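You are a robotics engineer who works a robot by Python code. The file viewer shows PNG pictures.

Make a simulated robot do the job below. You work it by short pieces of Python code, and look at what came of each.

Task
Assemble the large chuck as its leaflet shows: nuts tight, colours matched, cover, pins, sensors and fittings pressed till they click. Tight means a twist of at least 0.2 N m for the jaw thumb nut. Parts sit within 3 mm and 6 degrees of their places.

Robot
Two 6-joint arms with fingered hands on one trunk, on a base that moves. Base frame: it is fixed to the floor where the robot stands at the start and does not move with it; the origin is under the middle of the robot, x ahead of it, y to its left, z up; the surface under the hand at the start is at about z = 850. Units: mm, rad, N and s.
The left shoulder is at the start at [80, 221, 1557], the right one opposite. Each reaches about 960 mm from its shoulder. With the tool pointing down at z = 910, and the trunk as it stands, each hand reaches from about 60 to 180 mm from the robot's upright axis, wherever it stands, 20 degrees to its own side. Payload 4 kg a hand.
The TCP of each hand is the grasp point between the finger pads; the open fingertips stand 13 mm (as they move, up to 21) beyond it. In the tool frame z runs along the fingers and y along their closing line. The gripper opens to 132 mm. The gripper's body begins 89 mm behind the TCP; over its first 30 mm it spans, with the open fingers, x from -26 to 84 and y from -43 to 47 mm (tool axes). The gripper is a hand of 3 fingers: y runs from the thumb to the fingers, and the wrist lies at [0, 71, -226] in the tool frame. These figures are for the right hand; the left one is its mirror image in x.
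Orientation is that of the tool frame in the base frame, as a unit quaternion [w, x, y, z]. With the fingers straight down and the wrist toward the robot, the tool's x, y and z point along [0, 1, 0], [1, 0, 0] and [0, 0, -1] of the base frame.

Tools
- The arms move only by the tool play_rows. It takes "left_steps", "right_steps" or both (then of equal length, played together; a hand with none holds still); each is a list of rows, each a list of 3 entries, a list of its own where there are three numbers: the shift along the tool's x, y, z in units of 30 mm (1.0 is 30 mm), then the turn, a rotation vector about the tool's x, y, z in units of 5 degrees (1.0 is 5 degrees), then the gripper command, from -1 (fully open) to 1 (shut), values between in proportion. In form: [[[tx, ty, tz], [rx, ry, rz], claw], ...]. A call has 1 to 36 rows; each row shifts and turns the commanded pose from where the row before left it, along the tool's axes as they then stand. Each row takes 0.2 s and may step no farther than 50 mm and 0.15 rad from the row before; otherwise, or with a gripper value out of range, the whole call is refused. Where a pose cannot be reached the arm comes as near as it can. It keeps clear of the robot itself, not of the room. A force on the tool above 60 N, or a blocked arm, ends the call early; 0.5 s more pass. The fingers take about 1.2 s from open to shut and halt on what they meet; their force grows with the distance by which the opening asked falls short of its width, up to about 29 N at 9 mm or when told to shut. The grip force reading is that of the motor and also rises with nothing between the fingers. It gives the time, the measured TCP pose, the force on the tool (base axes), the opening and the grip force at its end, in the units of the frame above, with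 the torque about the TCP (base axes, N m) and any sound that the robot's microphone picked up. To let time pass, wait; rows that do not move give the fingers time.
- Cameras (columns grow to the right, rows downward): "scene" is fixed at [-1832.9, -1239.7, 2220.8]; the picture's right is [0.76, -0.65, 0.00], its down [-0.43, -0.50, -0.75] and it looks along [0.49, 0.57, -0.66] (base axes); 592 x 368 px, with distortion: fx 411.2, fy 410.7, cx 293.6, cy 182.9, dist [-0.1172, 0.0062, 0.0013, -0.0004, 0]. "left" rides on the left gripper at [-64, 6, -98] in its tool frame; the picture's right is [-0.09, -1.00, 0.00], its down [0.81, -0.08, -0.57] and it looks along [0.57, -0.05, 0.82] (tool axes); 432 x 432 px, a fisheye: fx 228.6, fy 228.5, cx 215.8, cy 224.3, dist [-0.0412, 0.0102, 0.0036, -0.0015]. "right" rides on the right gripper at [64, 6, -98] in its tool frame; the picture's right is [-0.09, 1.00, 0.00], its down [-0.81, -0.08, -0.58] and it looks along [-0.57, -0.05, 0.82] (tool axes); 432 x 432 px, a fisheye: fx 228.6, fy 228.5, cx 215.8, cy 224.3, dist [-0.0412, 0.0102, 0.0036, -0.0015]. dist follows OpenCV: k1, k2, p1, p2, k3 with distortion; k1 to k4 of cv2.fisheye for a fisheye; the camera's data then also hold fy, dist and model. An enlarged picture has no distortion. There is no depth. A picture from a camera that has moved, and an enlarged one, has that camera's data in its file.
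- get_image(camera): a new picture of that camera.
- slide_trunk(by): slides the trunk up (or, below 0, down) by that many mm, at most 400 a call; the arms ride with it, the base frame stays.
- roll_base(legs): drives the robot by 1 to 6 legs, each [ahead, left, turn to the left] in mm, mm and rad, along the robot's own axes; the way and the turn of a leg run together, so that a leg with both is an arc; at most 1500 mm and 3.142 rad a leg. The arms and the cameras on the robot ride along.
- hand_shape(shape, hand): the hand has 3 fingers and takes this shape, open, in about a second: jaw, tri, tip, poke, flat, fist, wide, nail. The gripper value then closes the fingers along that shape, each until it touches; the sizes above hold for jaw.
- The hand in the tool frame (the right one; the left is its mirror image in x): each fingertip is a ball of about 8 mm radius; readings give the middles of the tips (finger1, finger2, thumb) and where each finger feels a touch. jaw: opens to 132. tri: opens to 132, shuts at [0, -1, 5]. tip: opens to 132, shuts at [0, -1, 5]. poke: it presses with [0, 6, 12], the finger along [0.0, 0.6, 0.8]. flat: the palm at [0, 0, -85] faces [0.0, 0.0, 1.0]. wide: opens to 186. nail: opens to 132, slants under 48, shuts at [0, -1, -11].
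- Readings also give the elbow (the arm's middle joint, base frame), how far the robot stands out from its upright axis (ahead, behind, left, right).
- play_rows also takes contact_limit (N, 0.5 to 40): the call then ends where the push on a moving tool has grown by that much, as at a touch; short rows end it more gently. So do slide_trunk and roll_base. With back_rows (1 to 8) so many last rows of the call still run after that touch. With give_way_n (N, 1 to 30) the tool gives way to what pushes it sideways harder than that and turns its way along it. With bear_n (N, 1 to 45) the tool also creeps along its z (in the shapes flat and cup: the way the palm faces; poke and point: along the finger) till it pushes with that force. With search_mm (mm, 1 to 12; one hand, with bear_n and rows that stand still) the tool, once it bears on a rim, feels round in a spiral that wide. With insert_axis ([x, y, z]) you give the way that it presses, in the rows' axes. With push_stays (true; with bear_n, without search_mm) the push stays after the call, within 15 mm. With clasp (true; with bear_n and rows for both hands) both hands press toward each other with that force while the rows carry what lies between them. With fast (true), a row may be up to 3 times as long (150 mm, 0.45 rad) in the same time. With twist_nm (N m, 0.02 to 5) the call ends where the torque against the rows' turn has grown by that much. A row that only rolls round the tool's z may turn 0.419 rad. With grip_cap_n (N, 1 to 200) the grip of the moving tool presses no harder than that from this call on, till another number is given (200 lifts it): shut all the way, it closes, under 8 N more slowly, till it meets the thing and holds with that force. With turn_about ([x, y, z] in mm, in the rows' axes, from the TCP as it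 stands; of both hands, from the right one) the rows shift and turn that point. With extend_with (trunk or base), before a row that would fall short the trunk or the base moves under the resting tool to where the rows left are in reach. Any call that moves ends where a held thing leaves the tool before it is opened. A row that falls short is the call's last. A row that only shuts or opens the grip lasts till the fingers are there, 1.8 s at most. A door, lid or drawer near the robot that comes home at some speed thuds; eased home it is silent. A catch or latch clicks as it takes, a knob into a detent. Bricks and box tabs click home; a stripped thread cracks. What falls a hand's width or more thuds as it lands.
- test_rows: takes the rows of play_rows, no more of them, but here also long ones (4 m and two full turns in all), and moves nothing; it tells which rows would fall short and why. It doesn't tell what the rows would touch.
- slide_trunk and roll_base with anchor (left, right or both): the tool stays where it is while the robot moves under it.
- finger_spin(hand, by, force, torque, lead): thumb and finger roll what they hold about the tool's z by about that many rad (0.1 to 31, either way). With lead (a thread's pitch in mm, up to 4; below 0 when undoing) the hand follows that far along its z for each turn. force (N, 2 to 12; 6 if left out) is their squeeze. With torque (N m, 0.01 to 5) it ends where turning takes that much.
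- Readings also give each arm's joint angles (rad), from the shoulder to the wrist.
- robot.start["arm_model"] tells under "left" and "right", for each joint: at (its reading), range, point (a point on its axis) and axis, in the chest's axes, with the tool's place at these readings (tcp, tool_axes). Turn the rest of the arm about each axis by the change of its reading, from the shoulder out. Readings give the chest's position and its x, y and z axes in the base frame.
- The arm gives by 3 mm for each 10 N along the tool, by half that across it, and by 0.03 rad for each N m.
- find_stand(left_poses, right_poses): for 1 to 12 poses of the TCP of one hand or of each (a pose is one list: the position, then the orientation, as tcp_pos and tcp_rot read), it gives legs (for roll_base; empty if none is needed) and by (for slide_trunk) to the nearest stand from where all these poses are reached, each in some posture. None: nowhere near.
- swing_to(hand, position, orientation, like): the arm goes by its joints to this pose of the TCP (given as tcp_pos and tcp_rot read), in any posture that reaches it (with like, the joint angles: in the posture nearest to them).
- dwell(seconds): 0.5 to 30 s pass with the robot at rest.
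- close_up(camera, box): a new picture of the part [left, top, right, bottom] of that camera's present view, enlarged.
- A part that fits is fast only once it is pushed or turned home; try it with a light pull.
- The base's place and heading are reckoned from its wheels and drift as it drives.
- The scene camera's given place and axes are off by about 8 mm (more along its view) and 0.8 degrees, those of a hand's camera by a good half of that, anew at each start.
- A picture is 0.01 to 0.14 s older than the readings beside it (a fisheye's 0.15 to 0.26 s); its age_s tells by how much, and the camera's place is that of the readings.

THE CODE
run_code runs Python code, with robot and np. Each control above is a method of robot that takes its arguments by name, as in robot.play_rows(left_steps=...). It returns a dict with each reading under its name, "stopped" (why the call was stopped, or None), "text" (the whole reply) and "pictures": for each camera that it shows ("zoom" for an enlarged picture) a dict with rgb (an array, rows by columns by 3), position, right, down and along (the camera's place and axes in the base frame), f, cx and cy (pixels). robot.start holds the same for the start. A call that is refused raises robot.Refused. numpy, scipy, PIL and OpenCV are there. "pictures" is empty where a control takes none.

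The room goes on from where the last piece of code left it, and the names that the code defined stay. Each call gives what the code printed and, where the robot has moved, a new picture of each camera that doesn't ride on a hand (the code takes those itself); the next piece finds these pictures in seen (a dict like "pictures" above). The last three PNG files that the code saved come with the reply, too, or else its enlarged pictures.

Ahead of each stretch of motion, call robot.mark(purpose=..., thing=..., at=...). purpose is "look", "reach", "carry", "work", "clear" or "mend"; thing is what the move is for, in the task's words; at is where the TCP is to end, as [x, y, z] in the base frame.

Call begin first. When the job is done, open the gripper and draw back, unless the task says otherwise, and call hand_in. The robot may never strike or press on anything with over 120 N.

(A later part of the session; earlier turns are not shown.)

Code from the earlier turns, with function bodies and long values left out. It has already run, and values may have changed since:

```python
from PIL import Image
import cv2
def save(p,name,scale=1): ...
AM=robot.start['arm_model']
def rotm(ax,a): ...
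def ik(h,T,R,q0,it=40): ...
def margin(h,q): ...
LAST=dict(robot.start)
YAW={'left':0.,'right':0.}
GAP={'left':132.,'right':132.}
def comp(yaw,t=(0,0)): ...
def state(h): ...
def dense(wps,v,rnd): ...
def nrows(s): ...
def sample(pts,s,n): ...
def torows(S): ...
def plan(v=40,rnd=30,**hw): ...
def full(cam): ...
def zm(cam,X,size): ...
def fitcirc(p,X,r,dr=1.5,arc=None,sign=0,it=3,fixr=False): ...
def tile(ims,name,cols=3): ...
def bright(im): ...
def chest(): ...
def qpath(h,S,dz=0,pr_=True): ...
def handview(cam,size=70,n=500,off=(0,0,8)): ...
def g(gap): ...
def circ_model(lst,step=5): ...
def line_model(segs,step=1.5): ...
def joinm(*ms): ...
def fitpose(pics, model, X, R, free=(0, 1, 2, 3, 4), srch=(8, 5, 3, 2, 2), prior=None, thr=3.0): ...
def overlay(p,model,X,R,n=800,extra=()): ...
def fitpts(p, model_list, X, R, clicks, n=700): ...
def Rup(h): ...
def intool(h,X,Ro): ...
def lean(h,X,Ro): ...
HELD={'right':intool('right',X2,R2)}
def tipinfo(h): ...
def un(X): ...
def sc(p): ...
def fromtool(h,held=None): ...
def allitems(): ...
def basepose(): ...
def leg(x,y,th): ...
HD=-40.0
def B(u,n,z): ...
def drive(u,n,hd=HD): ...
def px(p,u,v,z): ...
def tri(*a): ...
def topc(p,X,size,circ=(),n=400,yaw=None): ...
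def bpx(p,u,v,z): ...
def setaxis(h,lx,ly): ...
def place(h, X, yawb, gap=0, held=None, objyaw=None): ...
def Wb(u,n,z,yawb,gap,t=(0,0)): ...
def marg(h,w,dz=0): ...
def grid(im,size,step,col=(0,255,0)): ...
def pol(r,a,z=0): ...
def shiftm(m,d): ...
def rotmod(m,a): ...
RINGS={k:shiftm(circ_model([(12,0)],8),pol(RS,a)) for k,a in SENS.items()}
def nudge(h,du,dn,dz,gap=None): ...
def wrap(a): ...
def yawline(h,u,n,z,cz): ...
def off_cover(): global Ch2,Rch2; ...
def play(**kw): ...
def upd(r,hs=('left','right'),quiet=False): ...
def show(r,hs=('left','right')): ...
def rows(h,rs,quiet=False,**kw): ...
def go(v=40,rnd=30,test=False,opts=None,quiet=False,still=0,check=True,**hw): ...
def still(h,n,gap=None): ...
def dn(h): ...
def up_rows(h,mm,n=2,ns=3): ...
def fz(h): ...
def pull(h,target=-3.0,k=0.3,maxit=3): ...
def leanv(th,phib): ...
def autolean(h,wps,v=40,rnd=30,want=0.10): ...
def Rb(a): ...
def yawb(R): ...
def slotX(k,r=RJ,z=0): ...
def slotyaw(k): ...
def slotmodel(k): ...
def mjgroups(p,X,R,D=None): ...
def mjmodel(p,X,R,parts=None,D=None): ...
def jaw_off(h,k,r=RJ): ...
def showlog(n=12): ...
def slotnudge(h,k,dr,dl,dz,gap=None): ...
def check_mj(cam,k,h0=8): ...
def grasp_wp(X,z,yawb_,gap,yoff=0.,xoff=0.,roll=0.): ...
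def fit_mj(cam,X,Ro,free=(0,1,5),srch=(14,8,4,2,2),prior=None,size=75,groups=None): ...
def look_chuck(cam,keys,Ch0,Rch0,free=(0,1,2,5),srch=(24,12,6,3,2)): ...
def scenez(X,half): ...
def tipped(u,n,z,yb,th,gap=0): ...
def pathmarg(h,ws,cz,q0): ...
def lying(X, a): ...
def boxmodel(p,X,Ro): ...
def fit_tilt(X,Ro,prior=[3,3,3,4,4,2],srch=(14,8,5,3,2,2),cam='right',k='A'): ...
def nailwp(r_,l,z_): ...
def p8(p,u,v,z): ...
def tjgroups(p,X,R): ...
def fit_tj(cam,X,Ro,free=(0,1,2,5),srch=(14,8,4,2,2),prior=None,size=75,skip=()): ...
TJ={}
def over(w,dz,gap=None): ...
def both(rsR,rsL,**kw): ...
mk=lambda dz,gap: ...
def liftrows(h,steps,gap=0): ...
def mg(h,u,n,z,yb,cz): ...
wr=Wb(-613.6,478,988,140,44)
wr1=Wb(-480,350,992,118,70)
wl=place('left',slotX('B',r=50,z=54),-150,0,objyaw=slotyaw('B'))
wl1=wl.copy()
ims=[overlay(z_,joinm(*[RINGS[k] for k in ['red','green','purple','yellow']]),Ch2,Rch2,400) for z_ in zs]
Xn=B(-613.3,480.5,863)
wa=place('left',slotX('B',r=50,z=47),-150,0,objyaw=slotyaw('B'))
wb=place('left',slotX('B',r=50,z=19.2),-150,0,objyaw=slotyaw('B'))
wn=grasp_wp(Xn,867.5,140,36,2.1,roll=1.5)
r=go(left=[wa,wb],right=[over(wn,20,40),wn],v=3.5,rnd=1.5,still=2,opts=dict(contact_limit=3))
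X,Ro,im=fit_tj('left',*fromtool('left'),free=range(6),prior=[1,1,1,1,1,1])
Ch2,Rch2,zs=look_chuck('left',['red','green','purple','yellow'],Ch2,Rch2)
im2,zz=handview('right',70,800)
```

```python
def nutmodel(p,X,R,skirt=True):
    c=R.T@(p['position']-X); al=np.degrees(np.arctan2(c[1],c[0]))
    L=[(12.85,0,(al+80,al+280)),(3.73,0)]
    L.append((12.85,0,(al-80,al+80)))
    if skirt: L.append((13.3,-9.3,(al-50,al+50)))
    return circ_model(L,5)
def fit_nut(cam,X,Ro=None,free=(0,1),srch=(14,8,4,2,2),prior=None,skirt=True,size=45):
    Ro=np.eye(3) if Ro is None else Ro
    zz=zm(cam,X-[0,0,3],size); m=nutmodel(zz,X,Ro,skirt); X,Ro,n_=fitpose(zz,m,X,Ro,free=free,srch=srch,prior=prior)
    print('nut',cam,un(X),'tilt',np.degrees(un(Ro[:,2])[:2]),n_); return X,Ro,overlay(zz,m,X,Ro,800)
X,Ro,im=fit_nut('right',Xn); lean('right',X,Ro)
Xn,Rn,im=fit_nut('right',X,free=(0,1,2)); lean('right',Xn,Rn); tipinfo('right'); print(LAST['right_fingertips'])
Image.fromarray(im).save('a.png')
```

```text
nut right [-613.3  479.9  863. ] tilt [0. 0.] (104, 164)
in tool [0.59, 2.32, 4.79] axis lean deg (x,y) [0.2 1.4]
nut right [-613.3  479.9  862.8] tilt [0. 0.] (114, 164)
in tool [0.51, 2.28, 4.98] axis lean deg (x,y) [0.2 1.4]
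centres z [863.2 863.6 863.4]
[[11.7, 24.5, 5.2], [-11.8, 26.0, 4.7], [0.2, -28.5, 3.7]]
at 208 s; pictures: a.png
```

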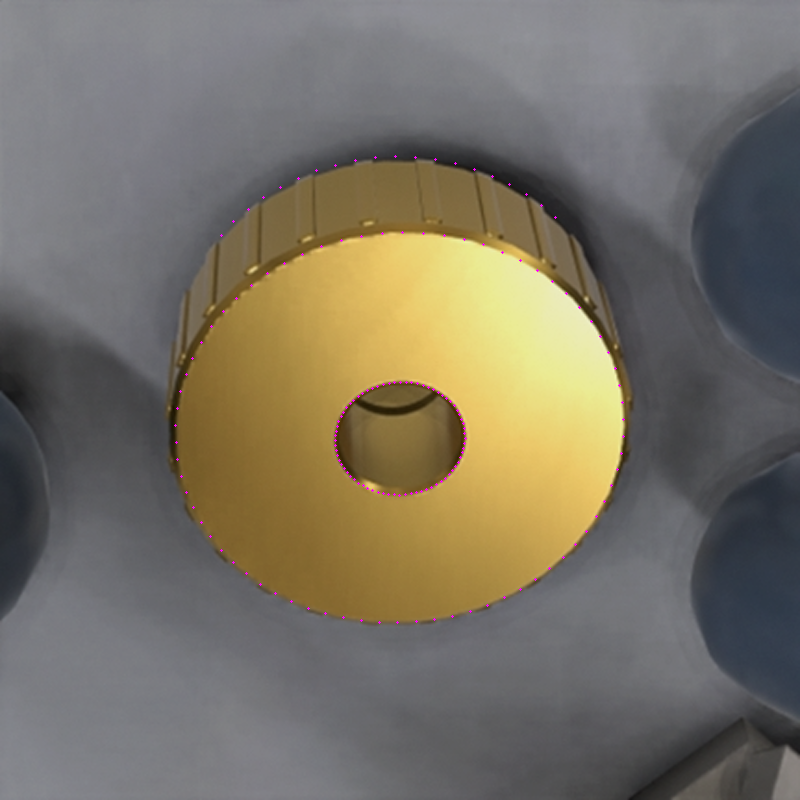

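```python
robot.mark(purpose='reach',thing='thumb nut',at=(Xn+[0,0,2]).tolist())
r=rows('right',[[[0.4/30*1,0,2.2/30],[0,0,0],g(30)],mk(0,30),mk(0,30)],bear_n=2.5); tipinfo('right')
r=rows('right',[mk(0,0)]*4,bear_n=2.5,grip_cap_n=8); tipinfo('right')
Xn,Rn,im=fit_nut('right',Xn,free=range(5),prior=[3,3,3,2,2,2]); HELD['right']=lean('right',Xn,Rn)
im2,zz=handview('right',70,800); tile([im,im2],'a.png',2)
```

```text
t 209.4 stopped: None
  right unz [-614.   481.7  864.8] yawb 139.7 tilt [1.3 0.5] F [ 0.  -0.3  0.8] M [-0.04, -0.01, 0.02] gap 30.3 gf 0.1
     tips [[11.8, 23.7, 5.0], [-11.7, 22.8, 5.6], [-0.1, -23.3, 3.9]] touch [None, None, [-0.5, -23.9, 13.5]]
centres z [860.4 859.7 860.4]
  touch 2 [ -21.2 -803.2  850.7] dist 9.6 down 87 deg
t 210.8 stopped: None
  right unz [-614.5  481.6  864.8] yawb 139.8 tilt [1.3 0.5] F [-0.6  0.8  2.3] M [0.01, 0.01, 0.0] gap 17.6 gf 7.7
     tips [[12.1, 18.4, 5.3], [-12.5, 15.2, 5.7], [0.8, -15.7, 3.8]] touch [[6.9, 13.8, 4.9], [-7.0, 11.1, 5.7], [-0.3, -11.3, 4.8]]
centres z [860.  859.4 860.6]
  touch 0 [ -35.3 -767.8  860.3] dist 7.0 down -2 deg
  touch 1 [ -21.1 -768.1  859.3] dist 6.9 down 1 deg
  touch 2 [ -23.9 -791.3  859.7] dist 4.6 down 11 deg
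nut right [-613.4  478.7  862.6] tilt [-0.3 -1.3] (116, 164)
in tool [0.95, 2.93, 2.29] axis lean deg (x,y) [1.3 2.2]
at 211 s; pictures: scene, a.png
```

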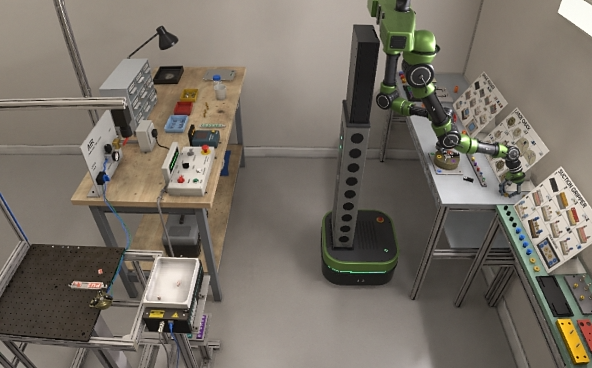

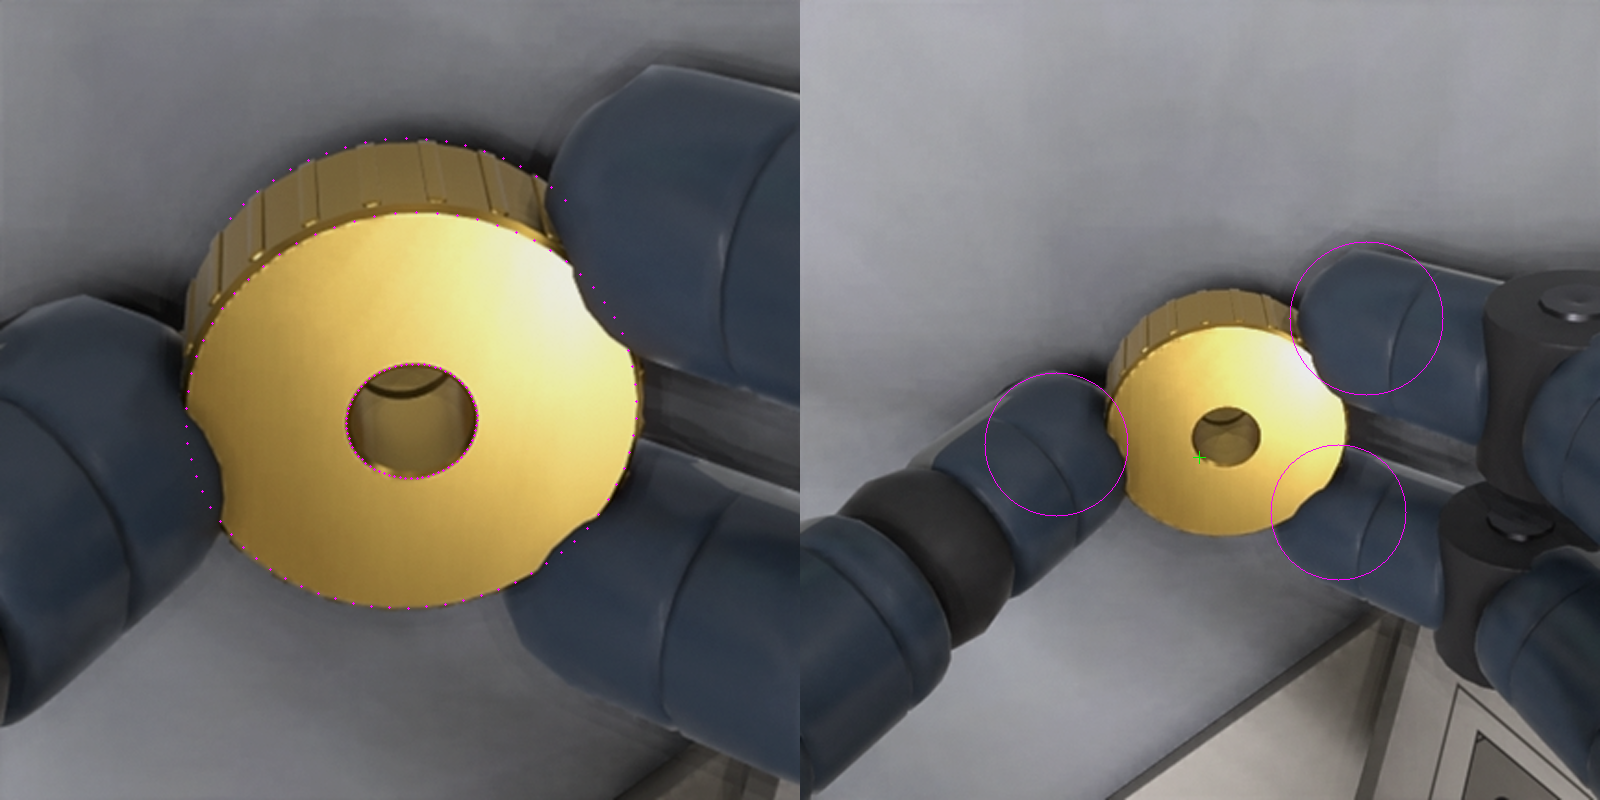

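```python
for u_,n_ in ((-650,170),(-650,200),(-660,230)):
    print(u_,n_,[(yb,mg('right',u_,n_,930,yb,1502.6)) for yb in (100,120,140,160,180,200)])
def links(h,w,q=None):
    c,Rc=chest(); q,e=ik(h,Rc.T@(w[:3]-c),Rc.T@comp(w[3],w[4:6]),np.array(LAST[h+'_joint angles']) if q is None else q)
    m=AM[h]; Tm=np.eye(4); pts=[]
    for j in range(7):
        p=np.array(m['point'][j],float); a=np.array(m['axis'][j],float); pts.append(c+Rc@(Tm[:3,:3]@p+Tm[:3,3]))
        if np.linalg.norm(a)>0:
            Q=rotm(a/np.linalg.norm(a),q[j]-m['at'][j]); M_=np.eye(4); M_[:3,:3]=Q; M_[:3,3]=p-Q@p; Tm=Tm@M_
    R=comp(w[3],w[4:6]); pts+=[w[:3]+R@np.array([0,0,-120.]),w[:3]]
    return np.array(pts)
def armdist(a,b):
    f=lambda P:np.vstack([np.linspace(P[i],P[i+1],12) for i in range(3,len(P)-1)])
    return np.linalg.norm(f(a)[:,None]-f(b)[None],axis=2).min()
wl=grasp_wp(B(-489,312,0),900,-115.5,33,0.3,roll=3.5)
A=links('left',wl); print(np.array([un(p) for p in A]).round())
for cand in (Wb(-650,170,930,160,0),Wb(-650,190,930,180,0),Wb(-655,200,930,150,0)):
    Bq=links('right',cand); print(np.array([un(p) for p in Bq])[3:].round().tolist(),armdist(A,Bq))
```

```text
-650 170 [(100, 0.45), (120, 0.47), (140, 0.43), (160, -0.07), (180, 0.31), (200, 0.46)]
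-650 200 [(100, 0.44), (120, 0.53), (140, 0.45), (160, -0.03), (180, 0.26), (200, 0.52)]
-660 230 [(100, 0.45), (120, 0.6), (140, 0.42), (160, -0.04), (180, 0.25), (200, 0.59)]
[[-121. -108. 1607.]
 [-121. -107. 1503.]
 [-167.  -64. 1410.]
 [-297.   59. 1214.]
 [-372.  130. 1162.]
 [-540.  288. 1129.]
 [-502.  306. 1073.]
 [-482.  315. 1020.]
 [-488.  312.  900.]]
[[-528.0, -226.0, 1146.0], [-560.0, -117.0, 1124.0], [-626.0, 104.0, 1156.0], [-641.0, 146.0, 1102.0], [-650.0, 170.0, 1050.0], [-650.0, 170.0, 930.0]] 175.48345928518256
[[-527.0, -202.0, 1139.0], [-568.0, -95.0, 1119.0], [-650.0, 119.0, 1156.0], [-650.0, 164.0, 1102.0], [-650.0, 190.0, 1050.0], [-650.0, 190.0, 930.0]] 165.18920453859405
[[-542.0, -196.0, 1136.0], [-568.0, -85.0, 1117.0], [-620.0, 139.0, 1156.0], [-642.0, 178.0, 1102.0], [-655.0, 200.0, 1050.0], [-655.0, 200.0, 930.0]] 152.9304744618873
at 211 s; pictures: none, as the robot has not moved
```

```python
sr=state('right'); sr[6]=0; sl=state('left')
wrs=[over(sr,12),over(sr,55),Wb(-640,330,930,136,0),Wb(-652,170,915,132,0)]
wl=grasp_wp(B(-489,312,0),900,-115.5,33,0.3,roll=3.5)
S1=plan(40,15,right=wrs,left=[over(sl,1.5,30),over(sl,14,33),over(sl,48,33)]); 
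print(len(S1['right']),qpath('right',S1['right'],pr_=False)[:,-1].round(2)); print(np.array([np.r_[un(s[:3]),s[6]] for s in S1['left']]))
wl2=wl.copy(); wl2[:3]=B(-440,280,972); wl2[3]-=8
pts,ss=dense([over(sl,48,33),wl2,over(wl,45),wl],40,30); S2=sample(pts,ss,nrows(ss)); q=qpath('left',S2,pr_=False); print(q[:,-1].round(2))
Bq=links('right',wrs[-1]); print([round(armdist(links('left',s),Bq)) for s in S2])
```

```text
12 [0.8 0.7 0.7 0.6 0.6 0.6 0.6 0.6 0.6 0.6 0.5 0.5]
[[-320.1  206.9  924.2    0. ]
 [-320.1  206.9  924.4    3. ]
 [-320.1  206.9  924.6    8.3]
 [-320.1  206.9  924.9   13.7]
 [-320.1  206.9  925.3   19.1]
 [-320.1  206.9  926.4   24.5]
 [-320.1  206.9  929.2   29.9]
 [-320.1  206.9  938.4   32.5]
 [-320.1  206.9  948.2   33. ]
 [-320.1  206.9  958.    33. ]
 [-320.1  206.9  967.8   33. ]
 [-320.1  206.9  972.2   33. ]]
[0.4 0.3 0.3 0.2 0.2 0.1 0.2 0.3 0.3]
[257, 241, 215, 194, 181, 173, 166, 162, 161]
at 211 s; pictures: none, as the robot has not moved
```

```python
def path(h,wps,v=40,rnd=30,start=None,n=None):
    pts,s=dense([state(h) if start is None else start]+list(wps),v,rnd); return sample(pts,s,n or nrows(s))
def run(S,still=0,opts=None,quiet=False,test=False):
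    n=max(len(s) for s in S.values())-1+still; S={h:np.vstack([s]+[s[-1:]]*(n+1-len(s))) for h,s in S.items()}
    assert n<=36,n
    tt=robot.test_rows(**{h+'_steps':torows(s) for h,s in S.items()})['text']
    if 'fall short' in tt or test:
        print(n,tt[:400])
        if len(S)==2: print('arm distance',[round(armdist(links('left',a),links('right',b))) for a,b in zip(S['left'],S['right'])])
        for h in S: print(h,qpath(h,S[h],pr_=False)[:,-1].round(2).tolist())
        if not test: raise RuntimeError('short')
        return
    r=play(**{h+'_steps':torows(s) for h,s in S.items()},**(opts or {}))
    for h,s in S.items():
        GAP[h]=s[-1,6]
        if not r['stopped']: YAW[h]=s[-1,3]
    upd(r,tuple(S),quiet)
    if not quiet:
        for h,s in S.items(): m=state(h)[:6]-s[-1,:6]; print('     miss',h,un(m[:3]),m[3:])
    return r
def cat(*a): return np.vstack([a[0]]+[b[1:] for b in a[1:]])
SR=cat(np.array([sr,over(sr,4),over(sr,12)]),path('right',wrs[1:],45,25,start=over(sr,12)))
rel=np.array([sl,over(sl,0.3,25),over(sl,1.5,30),over(sl,6,33)])
SL=cat(rel,path('left',[over(sl,50,33),wl2,over(wl,45),wl],32,25,start=rel[-1]))
run(dict(left=SL,right=SR),still=2,test=True)
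```

```text
15 every row is in reach
left fingertips at the last pose, as now bent (base frame): [[-93.0, -570.0, 897.0], [-83.0, -591.0, 897.0], [-59.0, -567.0, 896.0]]
right fingertips at the last pose, as now bent (base frame): [[-301.0, -589.0, 909.0], [-277.0, -592.0, 909.0], [-288.0, -623.0, 910.0]]
arm distance [216, 215, 215, 215, 221, 221, 197, 172, 148, 139, 156, 165, 162, 161, 161, 161]
left [0.47, 0.47, 0.47, 0.46, 0.42, 0.33, 0.27, 0.22, 0.18, 0.15, 0.16, 0.21, 0.29, 0.33, 0.33, 0.33]
right [0.77, 0.76, 0.74, 0.7, 0.64, 0.62, 0.6, 0.59, 0.6, 0.6, 0.53, 0.49, 0.49, 0.49, 0.49, 0.49]
at 211 s; pictures: scene
```

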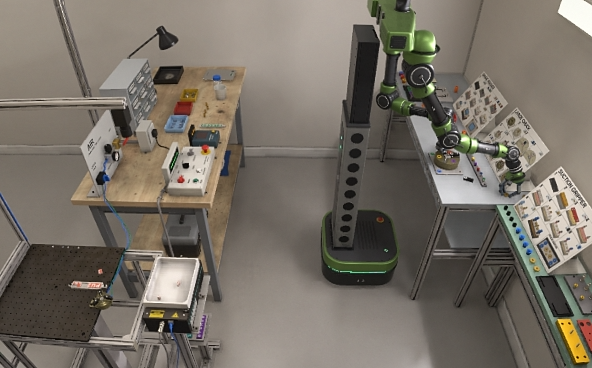

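```python
SL=cat(rel,path('left',[over(sl,50,33),wl2,over(wl,45),wl],26,25,start=rel[-1]))
robot.mark(purpose='reach',thing='top jaw',at=wl[:3].tolist())
r=run(dict(left=SL,right=SR),still=2)
X,Ro,im=fit_tj('left',B(-489,312,862.3)+Rb(-25.5)@np.array([15.,0,0]),Rb(-25.5),srch=(30,20,12,6,3,2)); TJ['left']=(X,Ro)
Xh,Rh,im2=fit_nut('right',*fromtool('right'),free=range(5),prior=[3,3,3,2,2,2]); HELD['right']=lean('right',Xh,Rh)
tile([im,im2],'a.png',2); save(full('left'),'b.png',2)
```

```text
t 215.1 stopped: None
  left unz [-488.3  310.7  898.3] yawb -115.6 tilt [-1.5  3.3] F [-0.2  0.1 -0.4] M [0.02, 0.01, -0.04] gap 32.6 gf 0.0
  right unz [-652.7  169.3  914.6] yawb 131.9 tilt [-0.2 -0.1] F [ 0.1 -0.1 -0.5] M [-0.01, -0.01, 0.02] gap 17.0 gf 8.2
     tips [[12.1, 18.4, 5.3], [-12.5, 15.2, 5.7], [-0.5, -17.1, 3.1]] touch [[7.9, 13.8, 5.6], [-7.2, 10.9, 5.0], [1.1, -10.5, 4.0]]
     miss left [ 0.1 -1.5 -1.7] [-0.1 -0.   0.1]
     miss right [-0.7 -0.7 -0.4] [-0.1 -0.2 -0.1]
topjaw left [-497.2  325.8  862.3] yaw -25.64 tilt [0. 0.] (179, 217)
nut right [-650.9  166.7  911.8] tilt [ 0.5 -3.5] (108, 164)
in tool [0.73, 3.06, 2.8] axis lean deg (x,y) [2.2 2.5]
at 215 s; pictures: scene, a.png, b.png
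```

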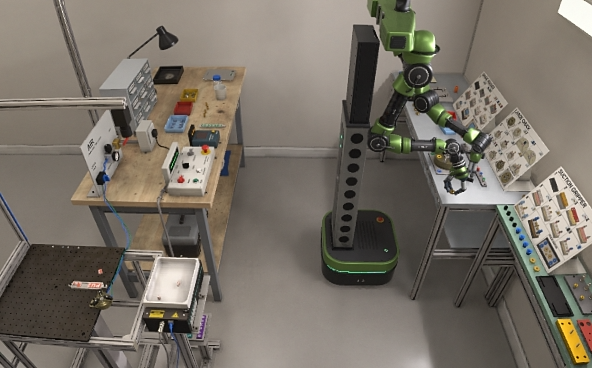

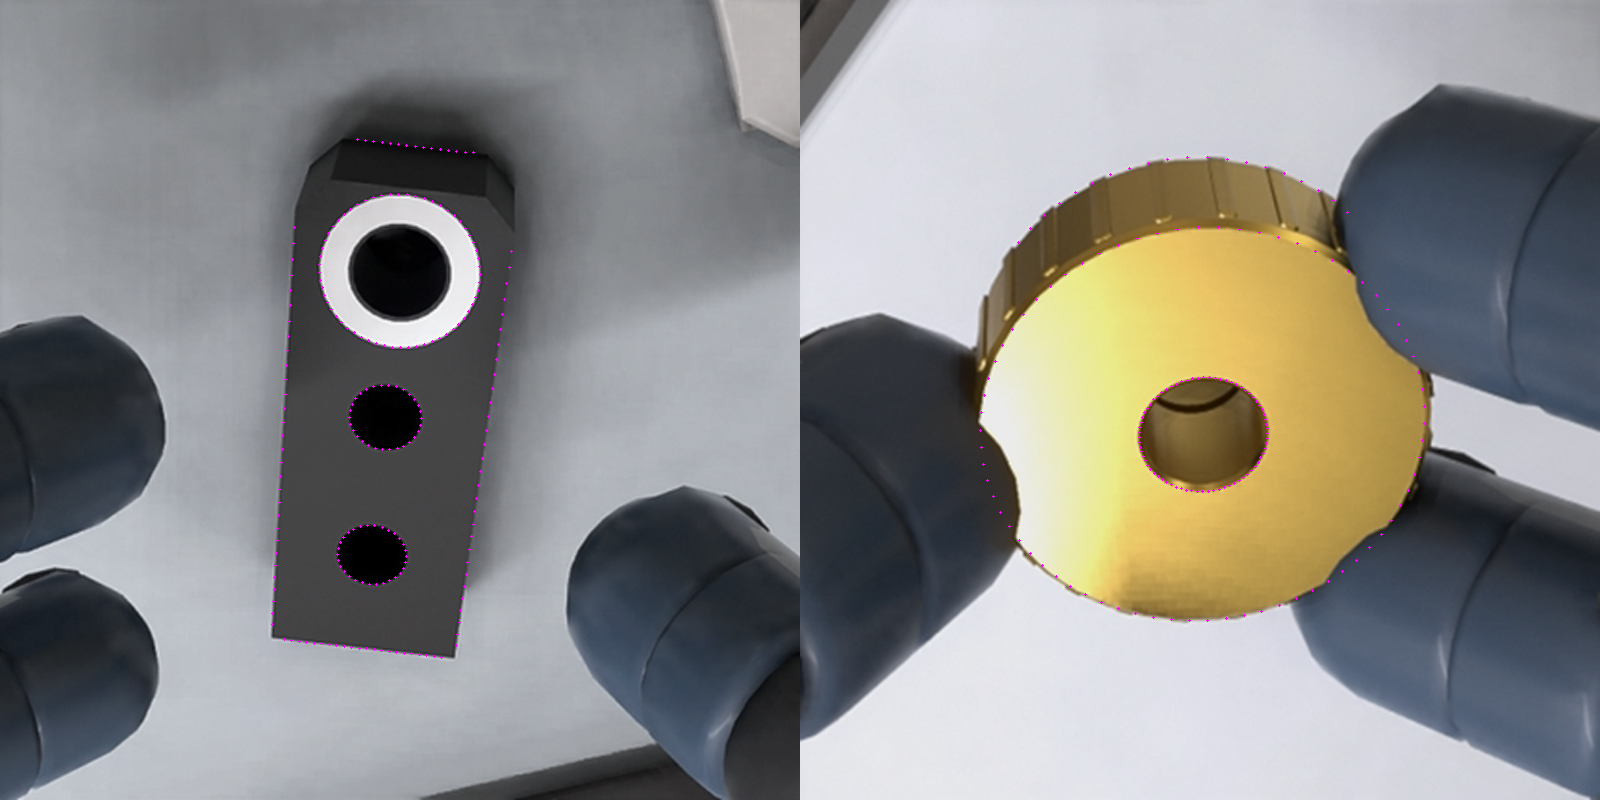

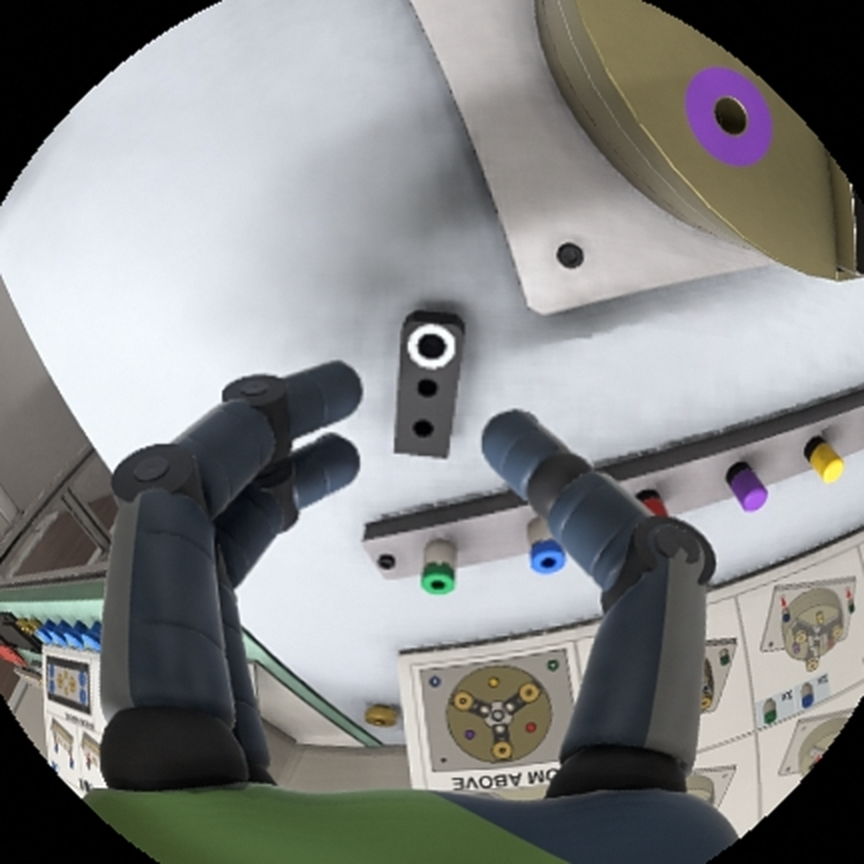

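```python
X,Ro=TJ['left']; yb=yawb(Ro)+90; yb-=360*round((yb-(YAW['left']-HD))/360); print(yb)
# this jaw is gripped with the hand turned the other way round
yb=yawb(Ro)-90; yb-=360*round((yb-(YAW['left']-HD))/360); print(yb)
w=grasp_wp(X+Ro@np.array([-13.,0,0]),X[2]-12+16.8,yb,27,0.3,roll=3.5)
robot.mark(purpose='reach',thing='top jaw',at=w[:3].tolist())
r=go(left=[over(w,14,30),w],v=15,rnd=5,still=1)
X,Ro,im=fit_tj('left',X,Ro); TJ['left']=(X,Ro); a,b=lean('left',X,Ro); tipinfo('left')
Image.fromarray(im).save('a.png')
```

```text
64.35639278420456
-115.64360721579544
t 216.4 stopped: None
  left unz [-490.1  316.1  867.7] yawb -115.5 tilt [-1.5  3.4] F [ 0.1  0.4 -0.9] M [0.0, 0.03, 0.0] gap 28.1 gf 0.1
     miss left [1.  1.7 0.6] [ 0.2 -0.   0.2]
topjaw left [-497.3  325.9  861.7] yaw -25.56 tilt [0. 0.] (189, 217)
in tool [11.99, 1.87, 6.15] axis lean deg (x,y) [-0.1  3.7]
centres z [864.4 864.4 862.1]
at 216 s; pictures: scene, a.png
```

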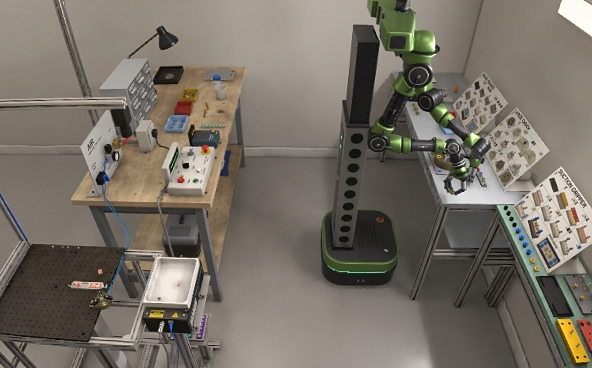

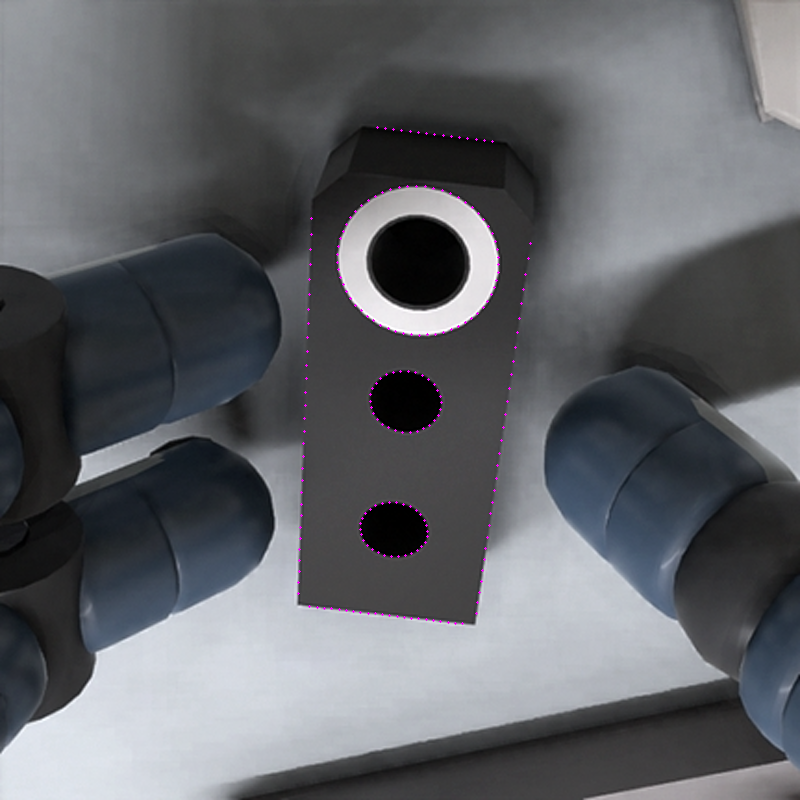

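```python
r=rows('left',[[[0,1.3/30,2.2/30],[0,0,0],g(25)],mk(0,25),mk(0,25)],bear_n=3); tipinfo('left')
r=rows('left',[mk(0,0)]*4,bear_n=3,grip_cap_n=10); tipinfo('left')
X,Ro,im=fit_tj('left',*TJ['left'],free=range(6),prior=[3,3,3,2,2,2]); HELD['left']=lean('left',X,Ro)
Image.fromarray(im).save('a.png')
w=place('left',slotX('C',r=50,z=48),-210.4,0,objyaw=slotyaw('C')); print(un(w[:3]),w)
sl=state('left'); sl[6]=0; w2=w.copy(); w2[:3]=B(-455,262,966); w2[3]=sl[3]-35; w3=over(w,13)
SL=cat(np.array([sl,over(sl,4),over(sl,12)]),path('left',[over(sl,70),w2,w3,w],35,25,start=over(sl,12)))
run(dict(left=SL,right=np.array([state('right')])),test=True)
```

```text
t 217.6 stopped: None
  left unz [-493.8  314.9  865.1] yawb -115.6 tilt [-1.5  3.2] F [-0.2 -0.8  3.3] M [0.08, -0.11, -0.01] gap 24.8 gf 0.1
     tips [[-12.0, 21.0, 4.6], [12.0, 21.5, 4.9], [-0.1, -19.3, 3.4]] touch [None, None, [-0.6, -19.9, 14.5]]
centres z [861.8 861.5 860.5]
  touch 2 [ -59.2 -572.3  849.4] dist 11.1 down 87 deg
t 218.9 stopped: None
  left unz [-492.   313.7  864.5] yawb -115.5 tilt [-1.5  3.1] F [0.3 0.4 2.5] M [0.0, -0.03, 0.03] gap 18.0 gf 9.7
     tips [[-12.6, 15.9, 4.5], [13.1, 16.2, 4.5], [1.0, -16.1, 3.3]] touch [[-12.7, 10.8, 4.7], [12.1, 10.2, 4.1], [-1.0, -11.3, 5.3]]
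centres z [860.9 861.  860.3]
  touch 0 [ -91.2 -571.6  860.4] dist 5.1 down 6 deg
  touch 1 [ -80.4 -593.9  861. ] dist 6.1 down -0 deg
  touch 2 [ -66.4 -573.1  858.5] dist 5.6 down 18 deg
topjaw left [-498.   323.6  862.3] yaw -25.42 tilt [-0.3  0. ] (167, 217)
in tool [11.51, 1.02, 2.3] axis lean deg (x,y) [0.2 3.6]
[-387.2  207.   952.3] [ -90.3 -429.7  952.3 -250.4    3.4    1.4    0. ]
17 every row is in reach
left fingertips at the last pose, as now bent (base frame): [[-82.0, -411.0, 948.0], [-105.0, -419.0, 948.0], [-83.0, -445.0, 948.0]]
right fingertips at the last pose, as now bent (base frame): [[-301.0, -589.0, 909.0], [-277.0, -593.0, 909.0], [-288.0, -624.0, 910.0]]
arm distance [161, 161, 161, 161, 160, 156, 151, 149, 149, 152, 160, 171, 185, 198, 211, 221, 230, 233]
left [0.47, 0.45, 0.42, 0.36, 0.26, 0.25, 0.27, 0.3, 0.34, 0.39, 0.45, 0.51, 0.57, 0.54, 0.4, 0.25, 0.1, 0.06]
right [0.49, 0.49, 0.49, 0.49, 0.49, 0.49, 0.49, 0.49, 0.49, 0.49, 0.49, 0.49, 0.49, 0.49, 0.49, 0.49, 0.49, 0.49]
at 219 s; pictures: scene, a.png
```

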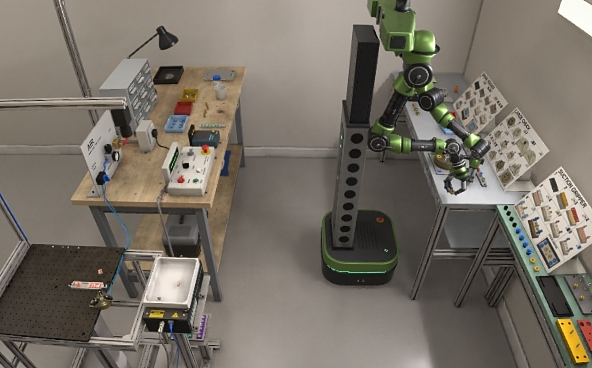

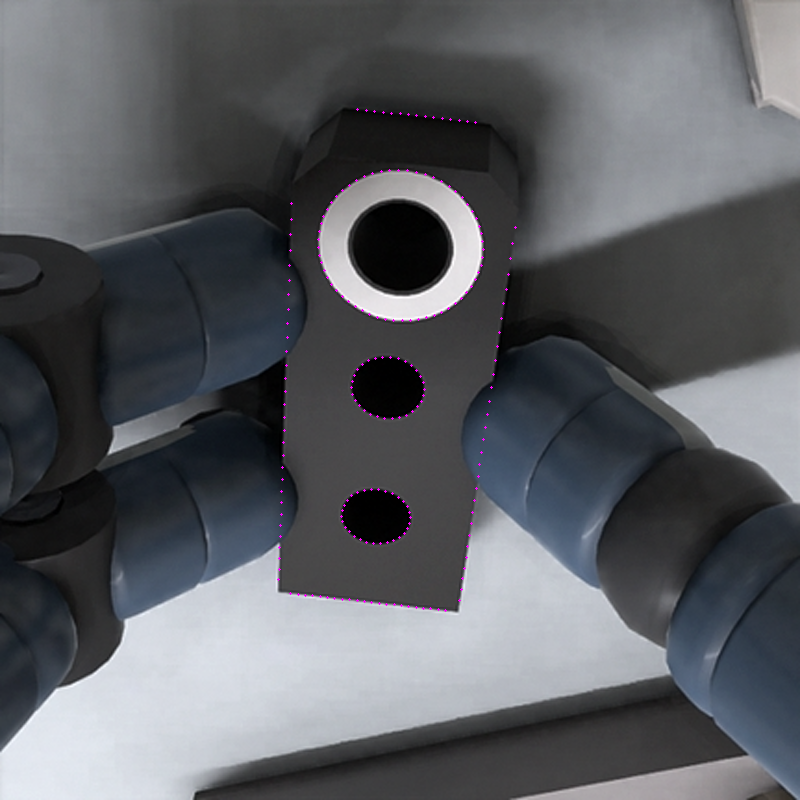

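```python
robot.mark(purpose='carry',thing='top jaw',at=w[:3].tolist())
r=run(dict(left=SL),still=2)
X,Ro,im=fit_tj('left',*fromtool('left'),free=range(6),prior=[1,1,1,1,1,1]); HELD['left']=lean('left',X,Ro)
Ch2,Rch2,zs=look_chuck('left',['red','purple','yellow'],Ch2,Rch2); d=jaw_off('left','C',r=50)
p=full('left'); tile([im,cv2.resize(bright(p['rgb']),(800,800))],'a.png',2); print(LAST['left_joint angles'])
```

```text
t 222.8 stopped: None
  left unz [-385.8  209.4  950.4] yawb -210.3 tilt [3.5 1.8] F [-0.1 -0.2 -0.3] M [0.02, 0.02, -0.03] gap 18.0 gf 9.6
     tips [[-12.6, 15.9, 4.5], [13.1, 16.2, 4.5], [1.0, -16.1, 3.3]] touch [[-11.6, 10.5, 5.0], [12.6, 10.0, 3.6], [-0.4, -9.9, 4.6]]
     miss left [ 1.3  2.4 -2. ] [0.1 0.2 0.4]
topjaw left [-395.3  202.5  948. ] yaw -120.18 tilt [0.1 0.4] (175, 217)
in tool [11.63, 1.02, 2.57] axis lean deg (x,y) [0.2 3.6]
chuck [-351.3  226.1  900.4] rot -0.50 [0. 0.] (111, 405)
off radial,lateral,height [-0.1  2.  47.6] yaw 0.32 tilt [0.1 0.4]
[-0.721, -0.056, 0.0, 1.902, -0.115, -1.225, -2.936]
at 223 s; pictures: scene, a.png
```

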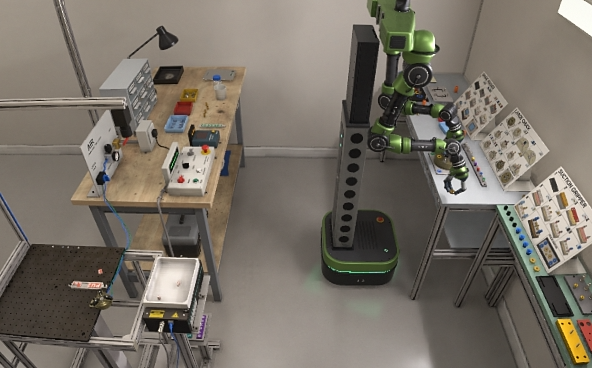

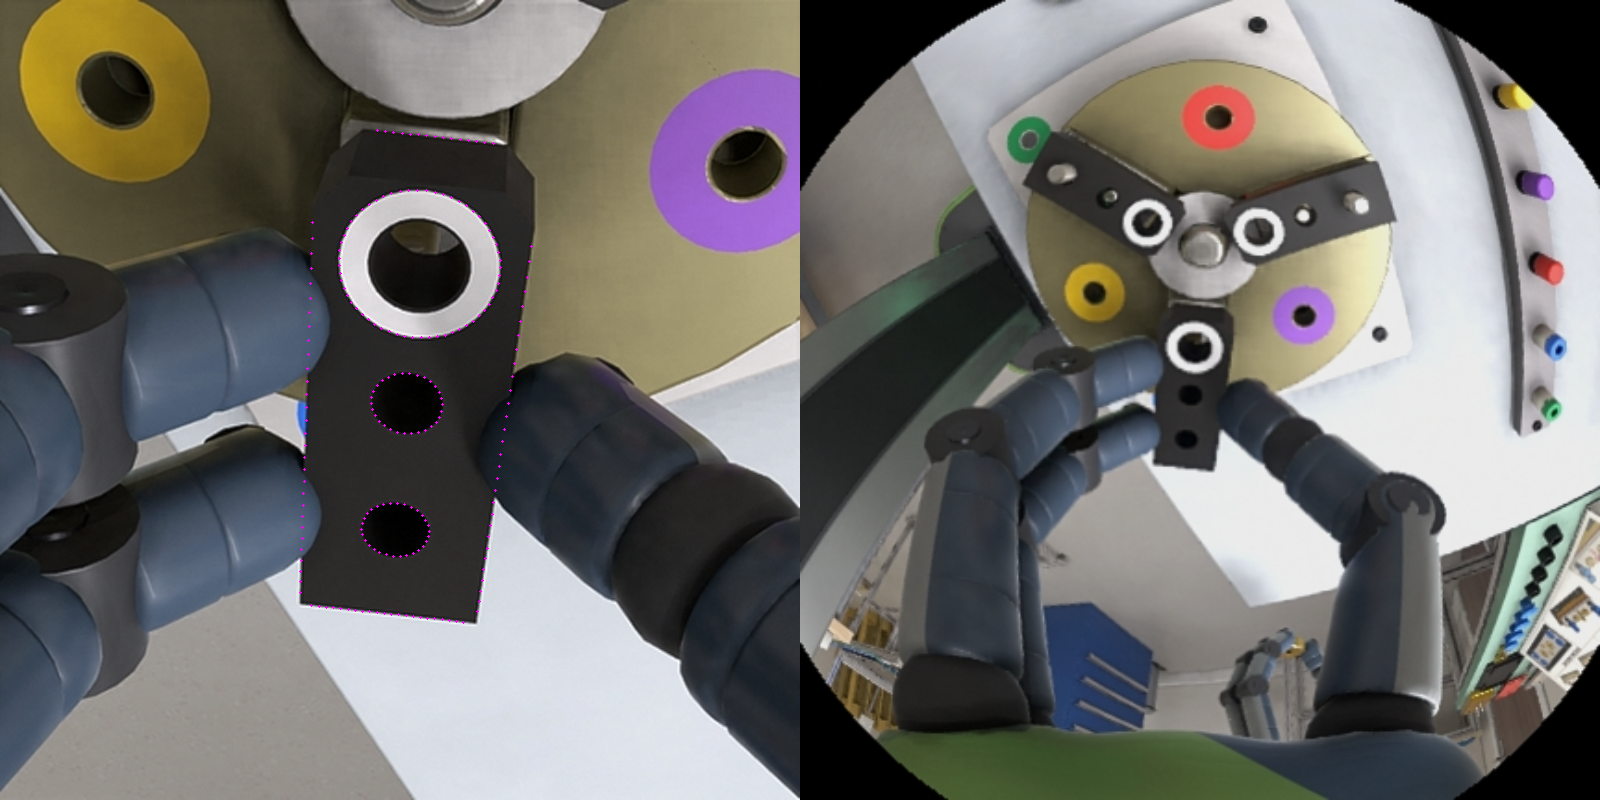

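```python
wa=place('left',slotX('C',r=50,z=45),-210.4,0,objyaw=slotyaw('C')); wb=place('left',slotX('C',r=50,z=19.2),-210.4,0,objyaw=slotyaw('C'))
robot.mark(purpose='carry',thing='top jaw',at=wb[:3].tolist())
r=go(left=[wa,wb],v=3.2,rnd=1,still=2,opts=dict(contact_limit=3))
X,Ro,im=fit_tj('left',*fromtool('left'),free=range(6),prior=[1,1,1,1,1,1]); HELD['left']=lean('left',X,Ro)
Ch2,Rch2,zs=look_chuck('left',['red','purple','yellow'],Ch2,Rch2); d=jaw_off('left','C',r=50)
p=full('left'); tile([im,cv2.resize(bright(p['rgb']),(800,800))],'a.png',2)
```

```text
t 225.6 stopped: None
  left unz [-385.3  207.1  922.4] yawb -210.7 tilt [3.3 1. ] F [0.3 0.1 2.2] M [-0.03, -0.02, 0.0] gap 18.0 gf 10.3
     tips [[-12.6, 15.9, 4.5], [13.1, 16.2, 4.5], [1.0, -16.1, 3.3]] touch [[-11.6, 10.0, 3.7], [11.9, 10.1, 3.9], [0.3, -9.9, 4.0]]
     miss left [-0.3 -0.5  0.3] [-0.   0.  -0.4]
topjaw left [-394.7  200.3  920.2] yaw -120.52 tilt [-0.2 -0.1] (163, 217)
in tool [11.64, 0.91, 2.22] axis lean deg (x,y) [0.  3.4]
chuck [-352.2  226.2  900. ] rot -0.26 [0. 0.] (89, 405)
off radial,lateral,height [-0.2 -0.9 20.2] yaw -0.26 tilt [-0.2 -0.1]
at 226 s; pictures: scene, a.png
```

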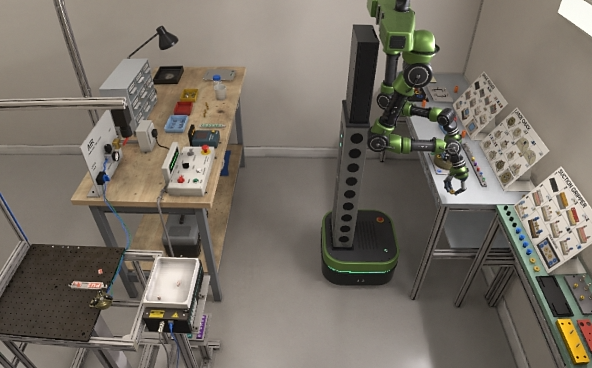

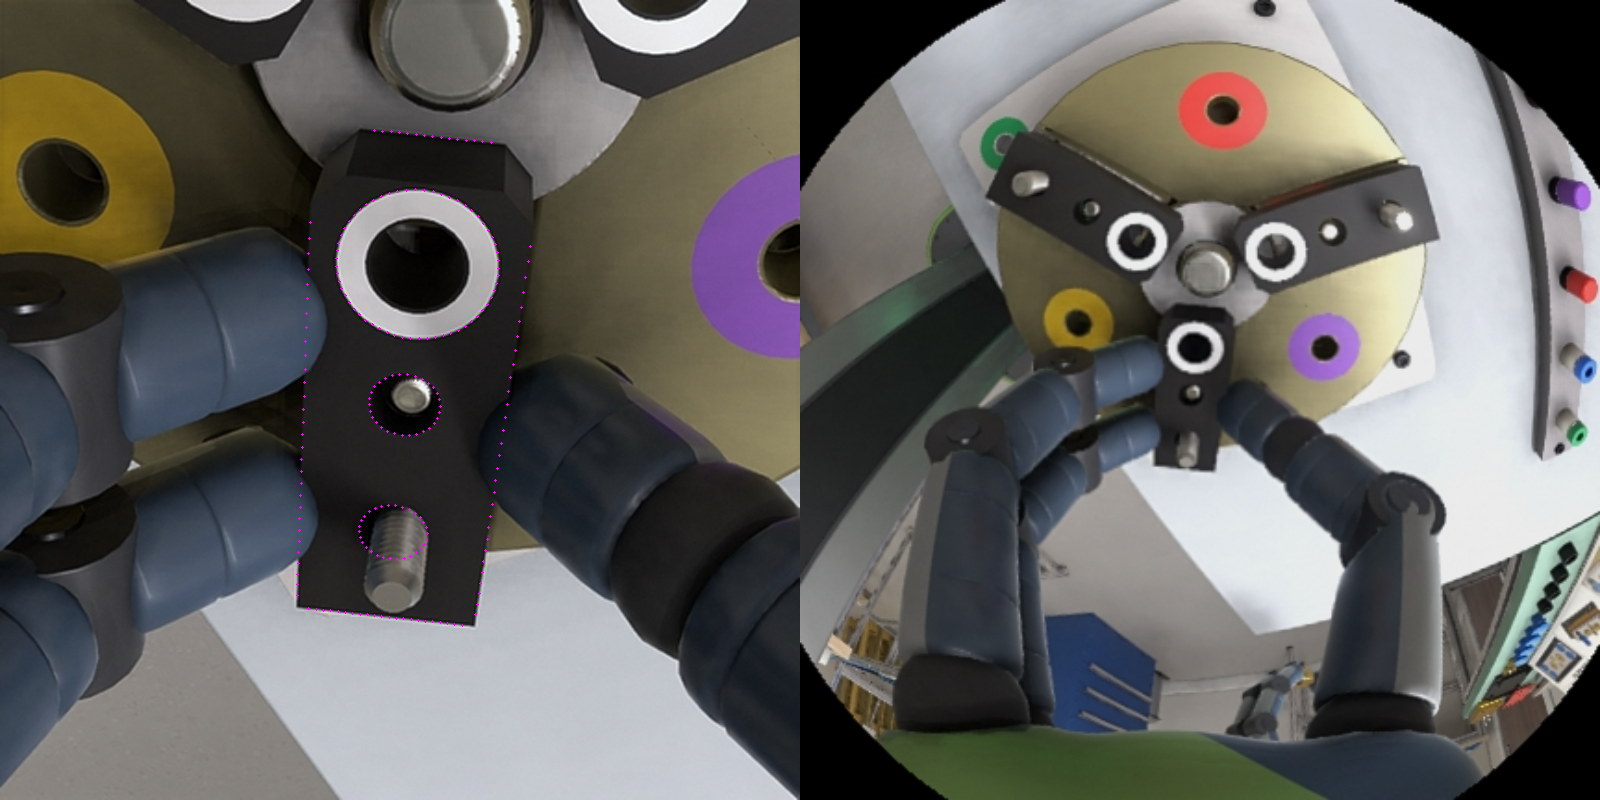

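```python
def yawrange(h,u,n,z,cz,y0,lim=0.06):
    c,Rc=chest(); c=c+[0,0,cz-c[2]]; m,q0=marg(h,Wb(u,n,z,y0,0),cz-chest()[0][2])
    if m<lim: return None
    out=[]
    for sg in (-1,1):
        q=q0; y=y0
        for k in range(80):
            w=Wb(u,n,z,y+sg*5,0); q2,e=ik(h,Rc.T@(w[:3]-c),Rc.T@comp(w[3],w[4:6]),q)
            if e>1e-3 or margin(h,q2)<lim: break
            q=q2; y+=sg*5
        out.append(y)
    return out
for dn_ in (0,60,120,180):
  for cz in (1502,1582):
    print(dn_,cz,{k:(yawrange('right',*(un(slotX(k,50))[:2]+[0,dn_]),938,cz,150),yawrange('left',*(un(slotX(k,50))[:2]+[0,dn_]),938,cz,-160)) for k in 'ABC'})
```

```text
0 1502 {'A': ([105, 195], [-200, -110]), 'B': ([120, 210], [-200, -115]), 'C': ([115, 195], [-210, -125])}
0 1582 {'A': ([85, 200], [-200, -85]), 'B': ([100, 210], [-200, -95]), 'C': ([95, 200], [-210, -100])}
60 1502 {'A': ([95, 195], [-195, -100]), 'B': ([110, 205], [-195, -110]), 'C': ([105, 195], [-205, -115])}
60 1582 {'A': ([55, 195], [-200, 145]), 'B': ([85, 205], [-195, -85]), 'C': ([85, 195], [-205, -85])}
120 1502 {'A': ([80, 190], [-195, -80]), 'B': ([100, 200], [-190, -100]), 'C': ([100, 190], [-200, -100])}
120 1582 {'A': ([85, 195], [-195, -95]), 'B': ([-140, 200], [-195, -70]), 'C': ([70, 190], [-205, 140])}
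180 1502 {'A': ([90, 190], [-190, -95]), 'B': ([85, 195], [-190, -85]), 'C': ([85, 190], [-200, -80])}
180 1582 {'A': ([130, 190], [-195, -135]), 'B': ([95, 200], [-190, -55]), 'C': ([40, 190], [-200, -105])}
at 226 s; pictures: none, as the robot has not moved
```

```python
STUD={}; ims=[]
for k in 'ABC':
    X=slotX(k,50,30.2); zz=zm('left',X,22); m=circ_model([(2.15,0)],10)
    X2,_,n_=fitpose(zz,m,X,np.eye(3),free=(0,1),srch=(25,14,6,3,2)); STUD[k]=Rch2.T@(X2-Ch2); print(k,Rb(slotyaw(k)).T@(X2-X),n_)
    ims.append(overlay(zz,joinm(m,circ_model([(3,-2),(3,-6),(3,-10)],10)),X2,np.eye(3),500))
tile(ims,'a.png',3)
```

```text
A [-0.4 -0.2  0. ] (10, 36)
B [0.3 0.1 0. ] (11, 36)
C [ 0.3 -0.1  0. ] (9, 36)
at 226 s; pictures: a.png
```

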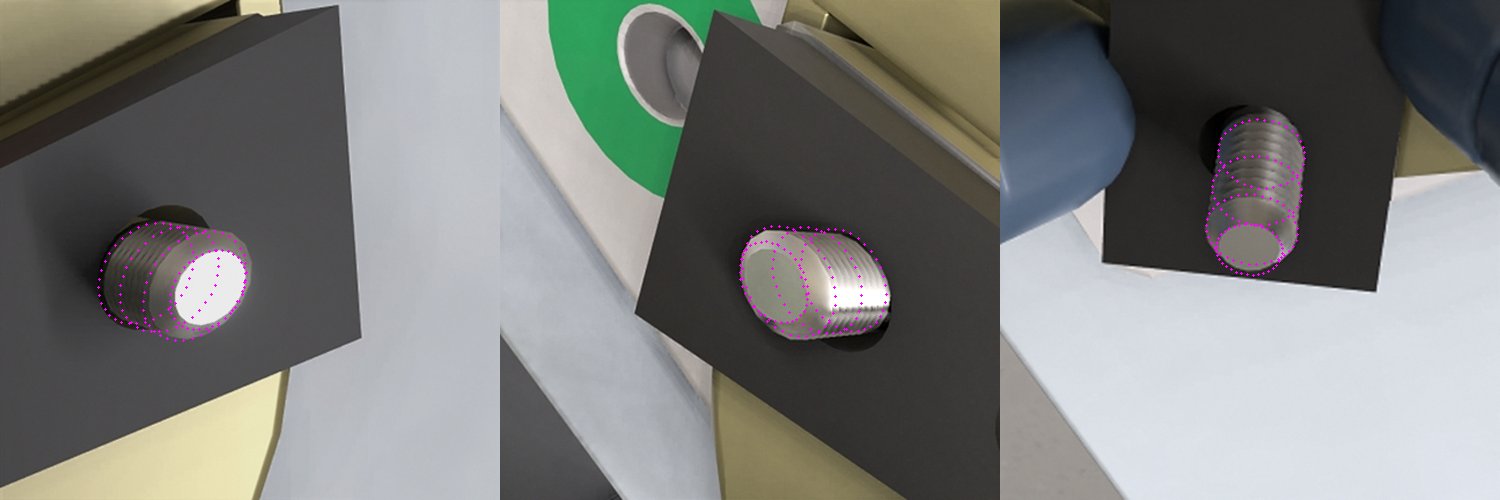

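```python
sl=state('left')
robot.mark(purpose='clear',thing='top jaw',at=over(sl,84)[:3].tolist())
r=run(dict(left=np.array([sl,over(sl,0.3,25),over(sl,1.5,30),over(sl,5,33)])),quiet=True)
r=robot.slide_trunk(by=79); upd(r); print(chest()[0])
Xs=slotX('C',50.2,49)
w=place('right',Xs,188,0); print(un(w[:3]),w)
w1=w.copy(); w1[:3]=B(-470,195,985); w1[3]-=14
wl=grasp_wp(B(-200,219.5,0),905,-150,42,2.5,roll=1.5); wl1=wl.copy(); wl1[:3]=B(-235,217,985); wl1[3]-=10
SR=path('right',[w1,over(w,18),w],35,30); SL=path('left',[wl1,over(wl,30),wl],40,40)
run(dict(left=SL,right=SR),still=2,test=True)
```

```text
t 228.8 stopped: None
  left unz [-385.8  208.3 1006.5] yawb -210.7 tilt [3.3 0.9] F [0.4 0.7 0.1] M [0.03, 0.02, -0.01] gap 34.1 gf 0.0
  right unz [-652.5  169.   992.2] yawb 132.0 tilt [-0.2 -0.1] F [-0.8  0.  -0.9] M [0.0, 0.01, -0.02] gap 16.0 gf 8.0
     tips [[12.1, 18.4, 5.3], [-11.8, 13.6, 5.0], [-0.5, -17.1, 3.1]] touch [[8.2, 13.2, 4.7], [-6.0, 11.4, 4.7], [1.3, -11.0, 3.6]]
[-358.8 -143.2 1579.9]
[-394.3  203.9  951.7] [ -97.3 -433.1  951.7  148.    -0.5    3.3    0. ]
12 every row is in reach
left fingertips at the last pose, as now bent (base frame): [[19.0, -278.0, 901.0], [15.0, -301.0, 901.0], [67.0, -298.0, 901.0]]
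right fingertips at the last pose, as now bent (base frame): [[-118.0, -433.0, 949.0], [-102.0, -415.0, 948.0], [-82.0, -441.0, 948.0]]
arm distance [236, 231, 222, 211, 199, 187, 175, 164, 154, 161, 160, 160, 160]
left [0.07, 0.13, 0.24, 0.35, 0.45, 0.55, 0.64, 0.66, 0.72, 0.83, 0.89, 0.89, 0.89]
right [0.49, 0.49, 0.49, 0.5, 0.52, 0.48, 0.44, 0.4, 0.37, 0.38, 0.38, 0.38, 0.38]
at 229 s; pictures: scene
```

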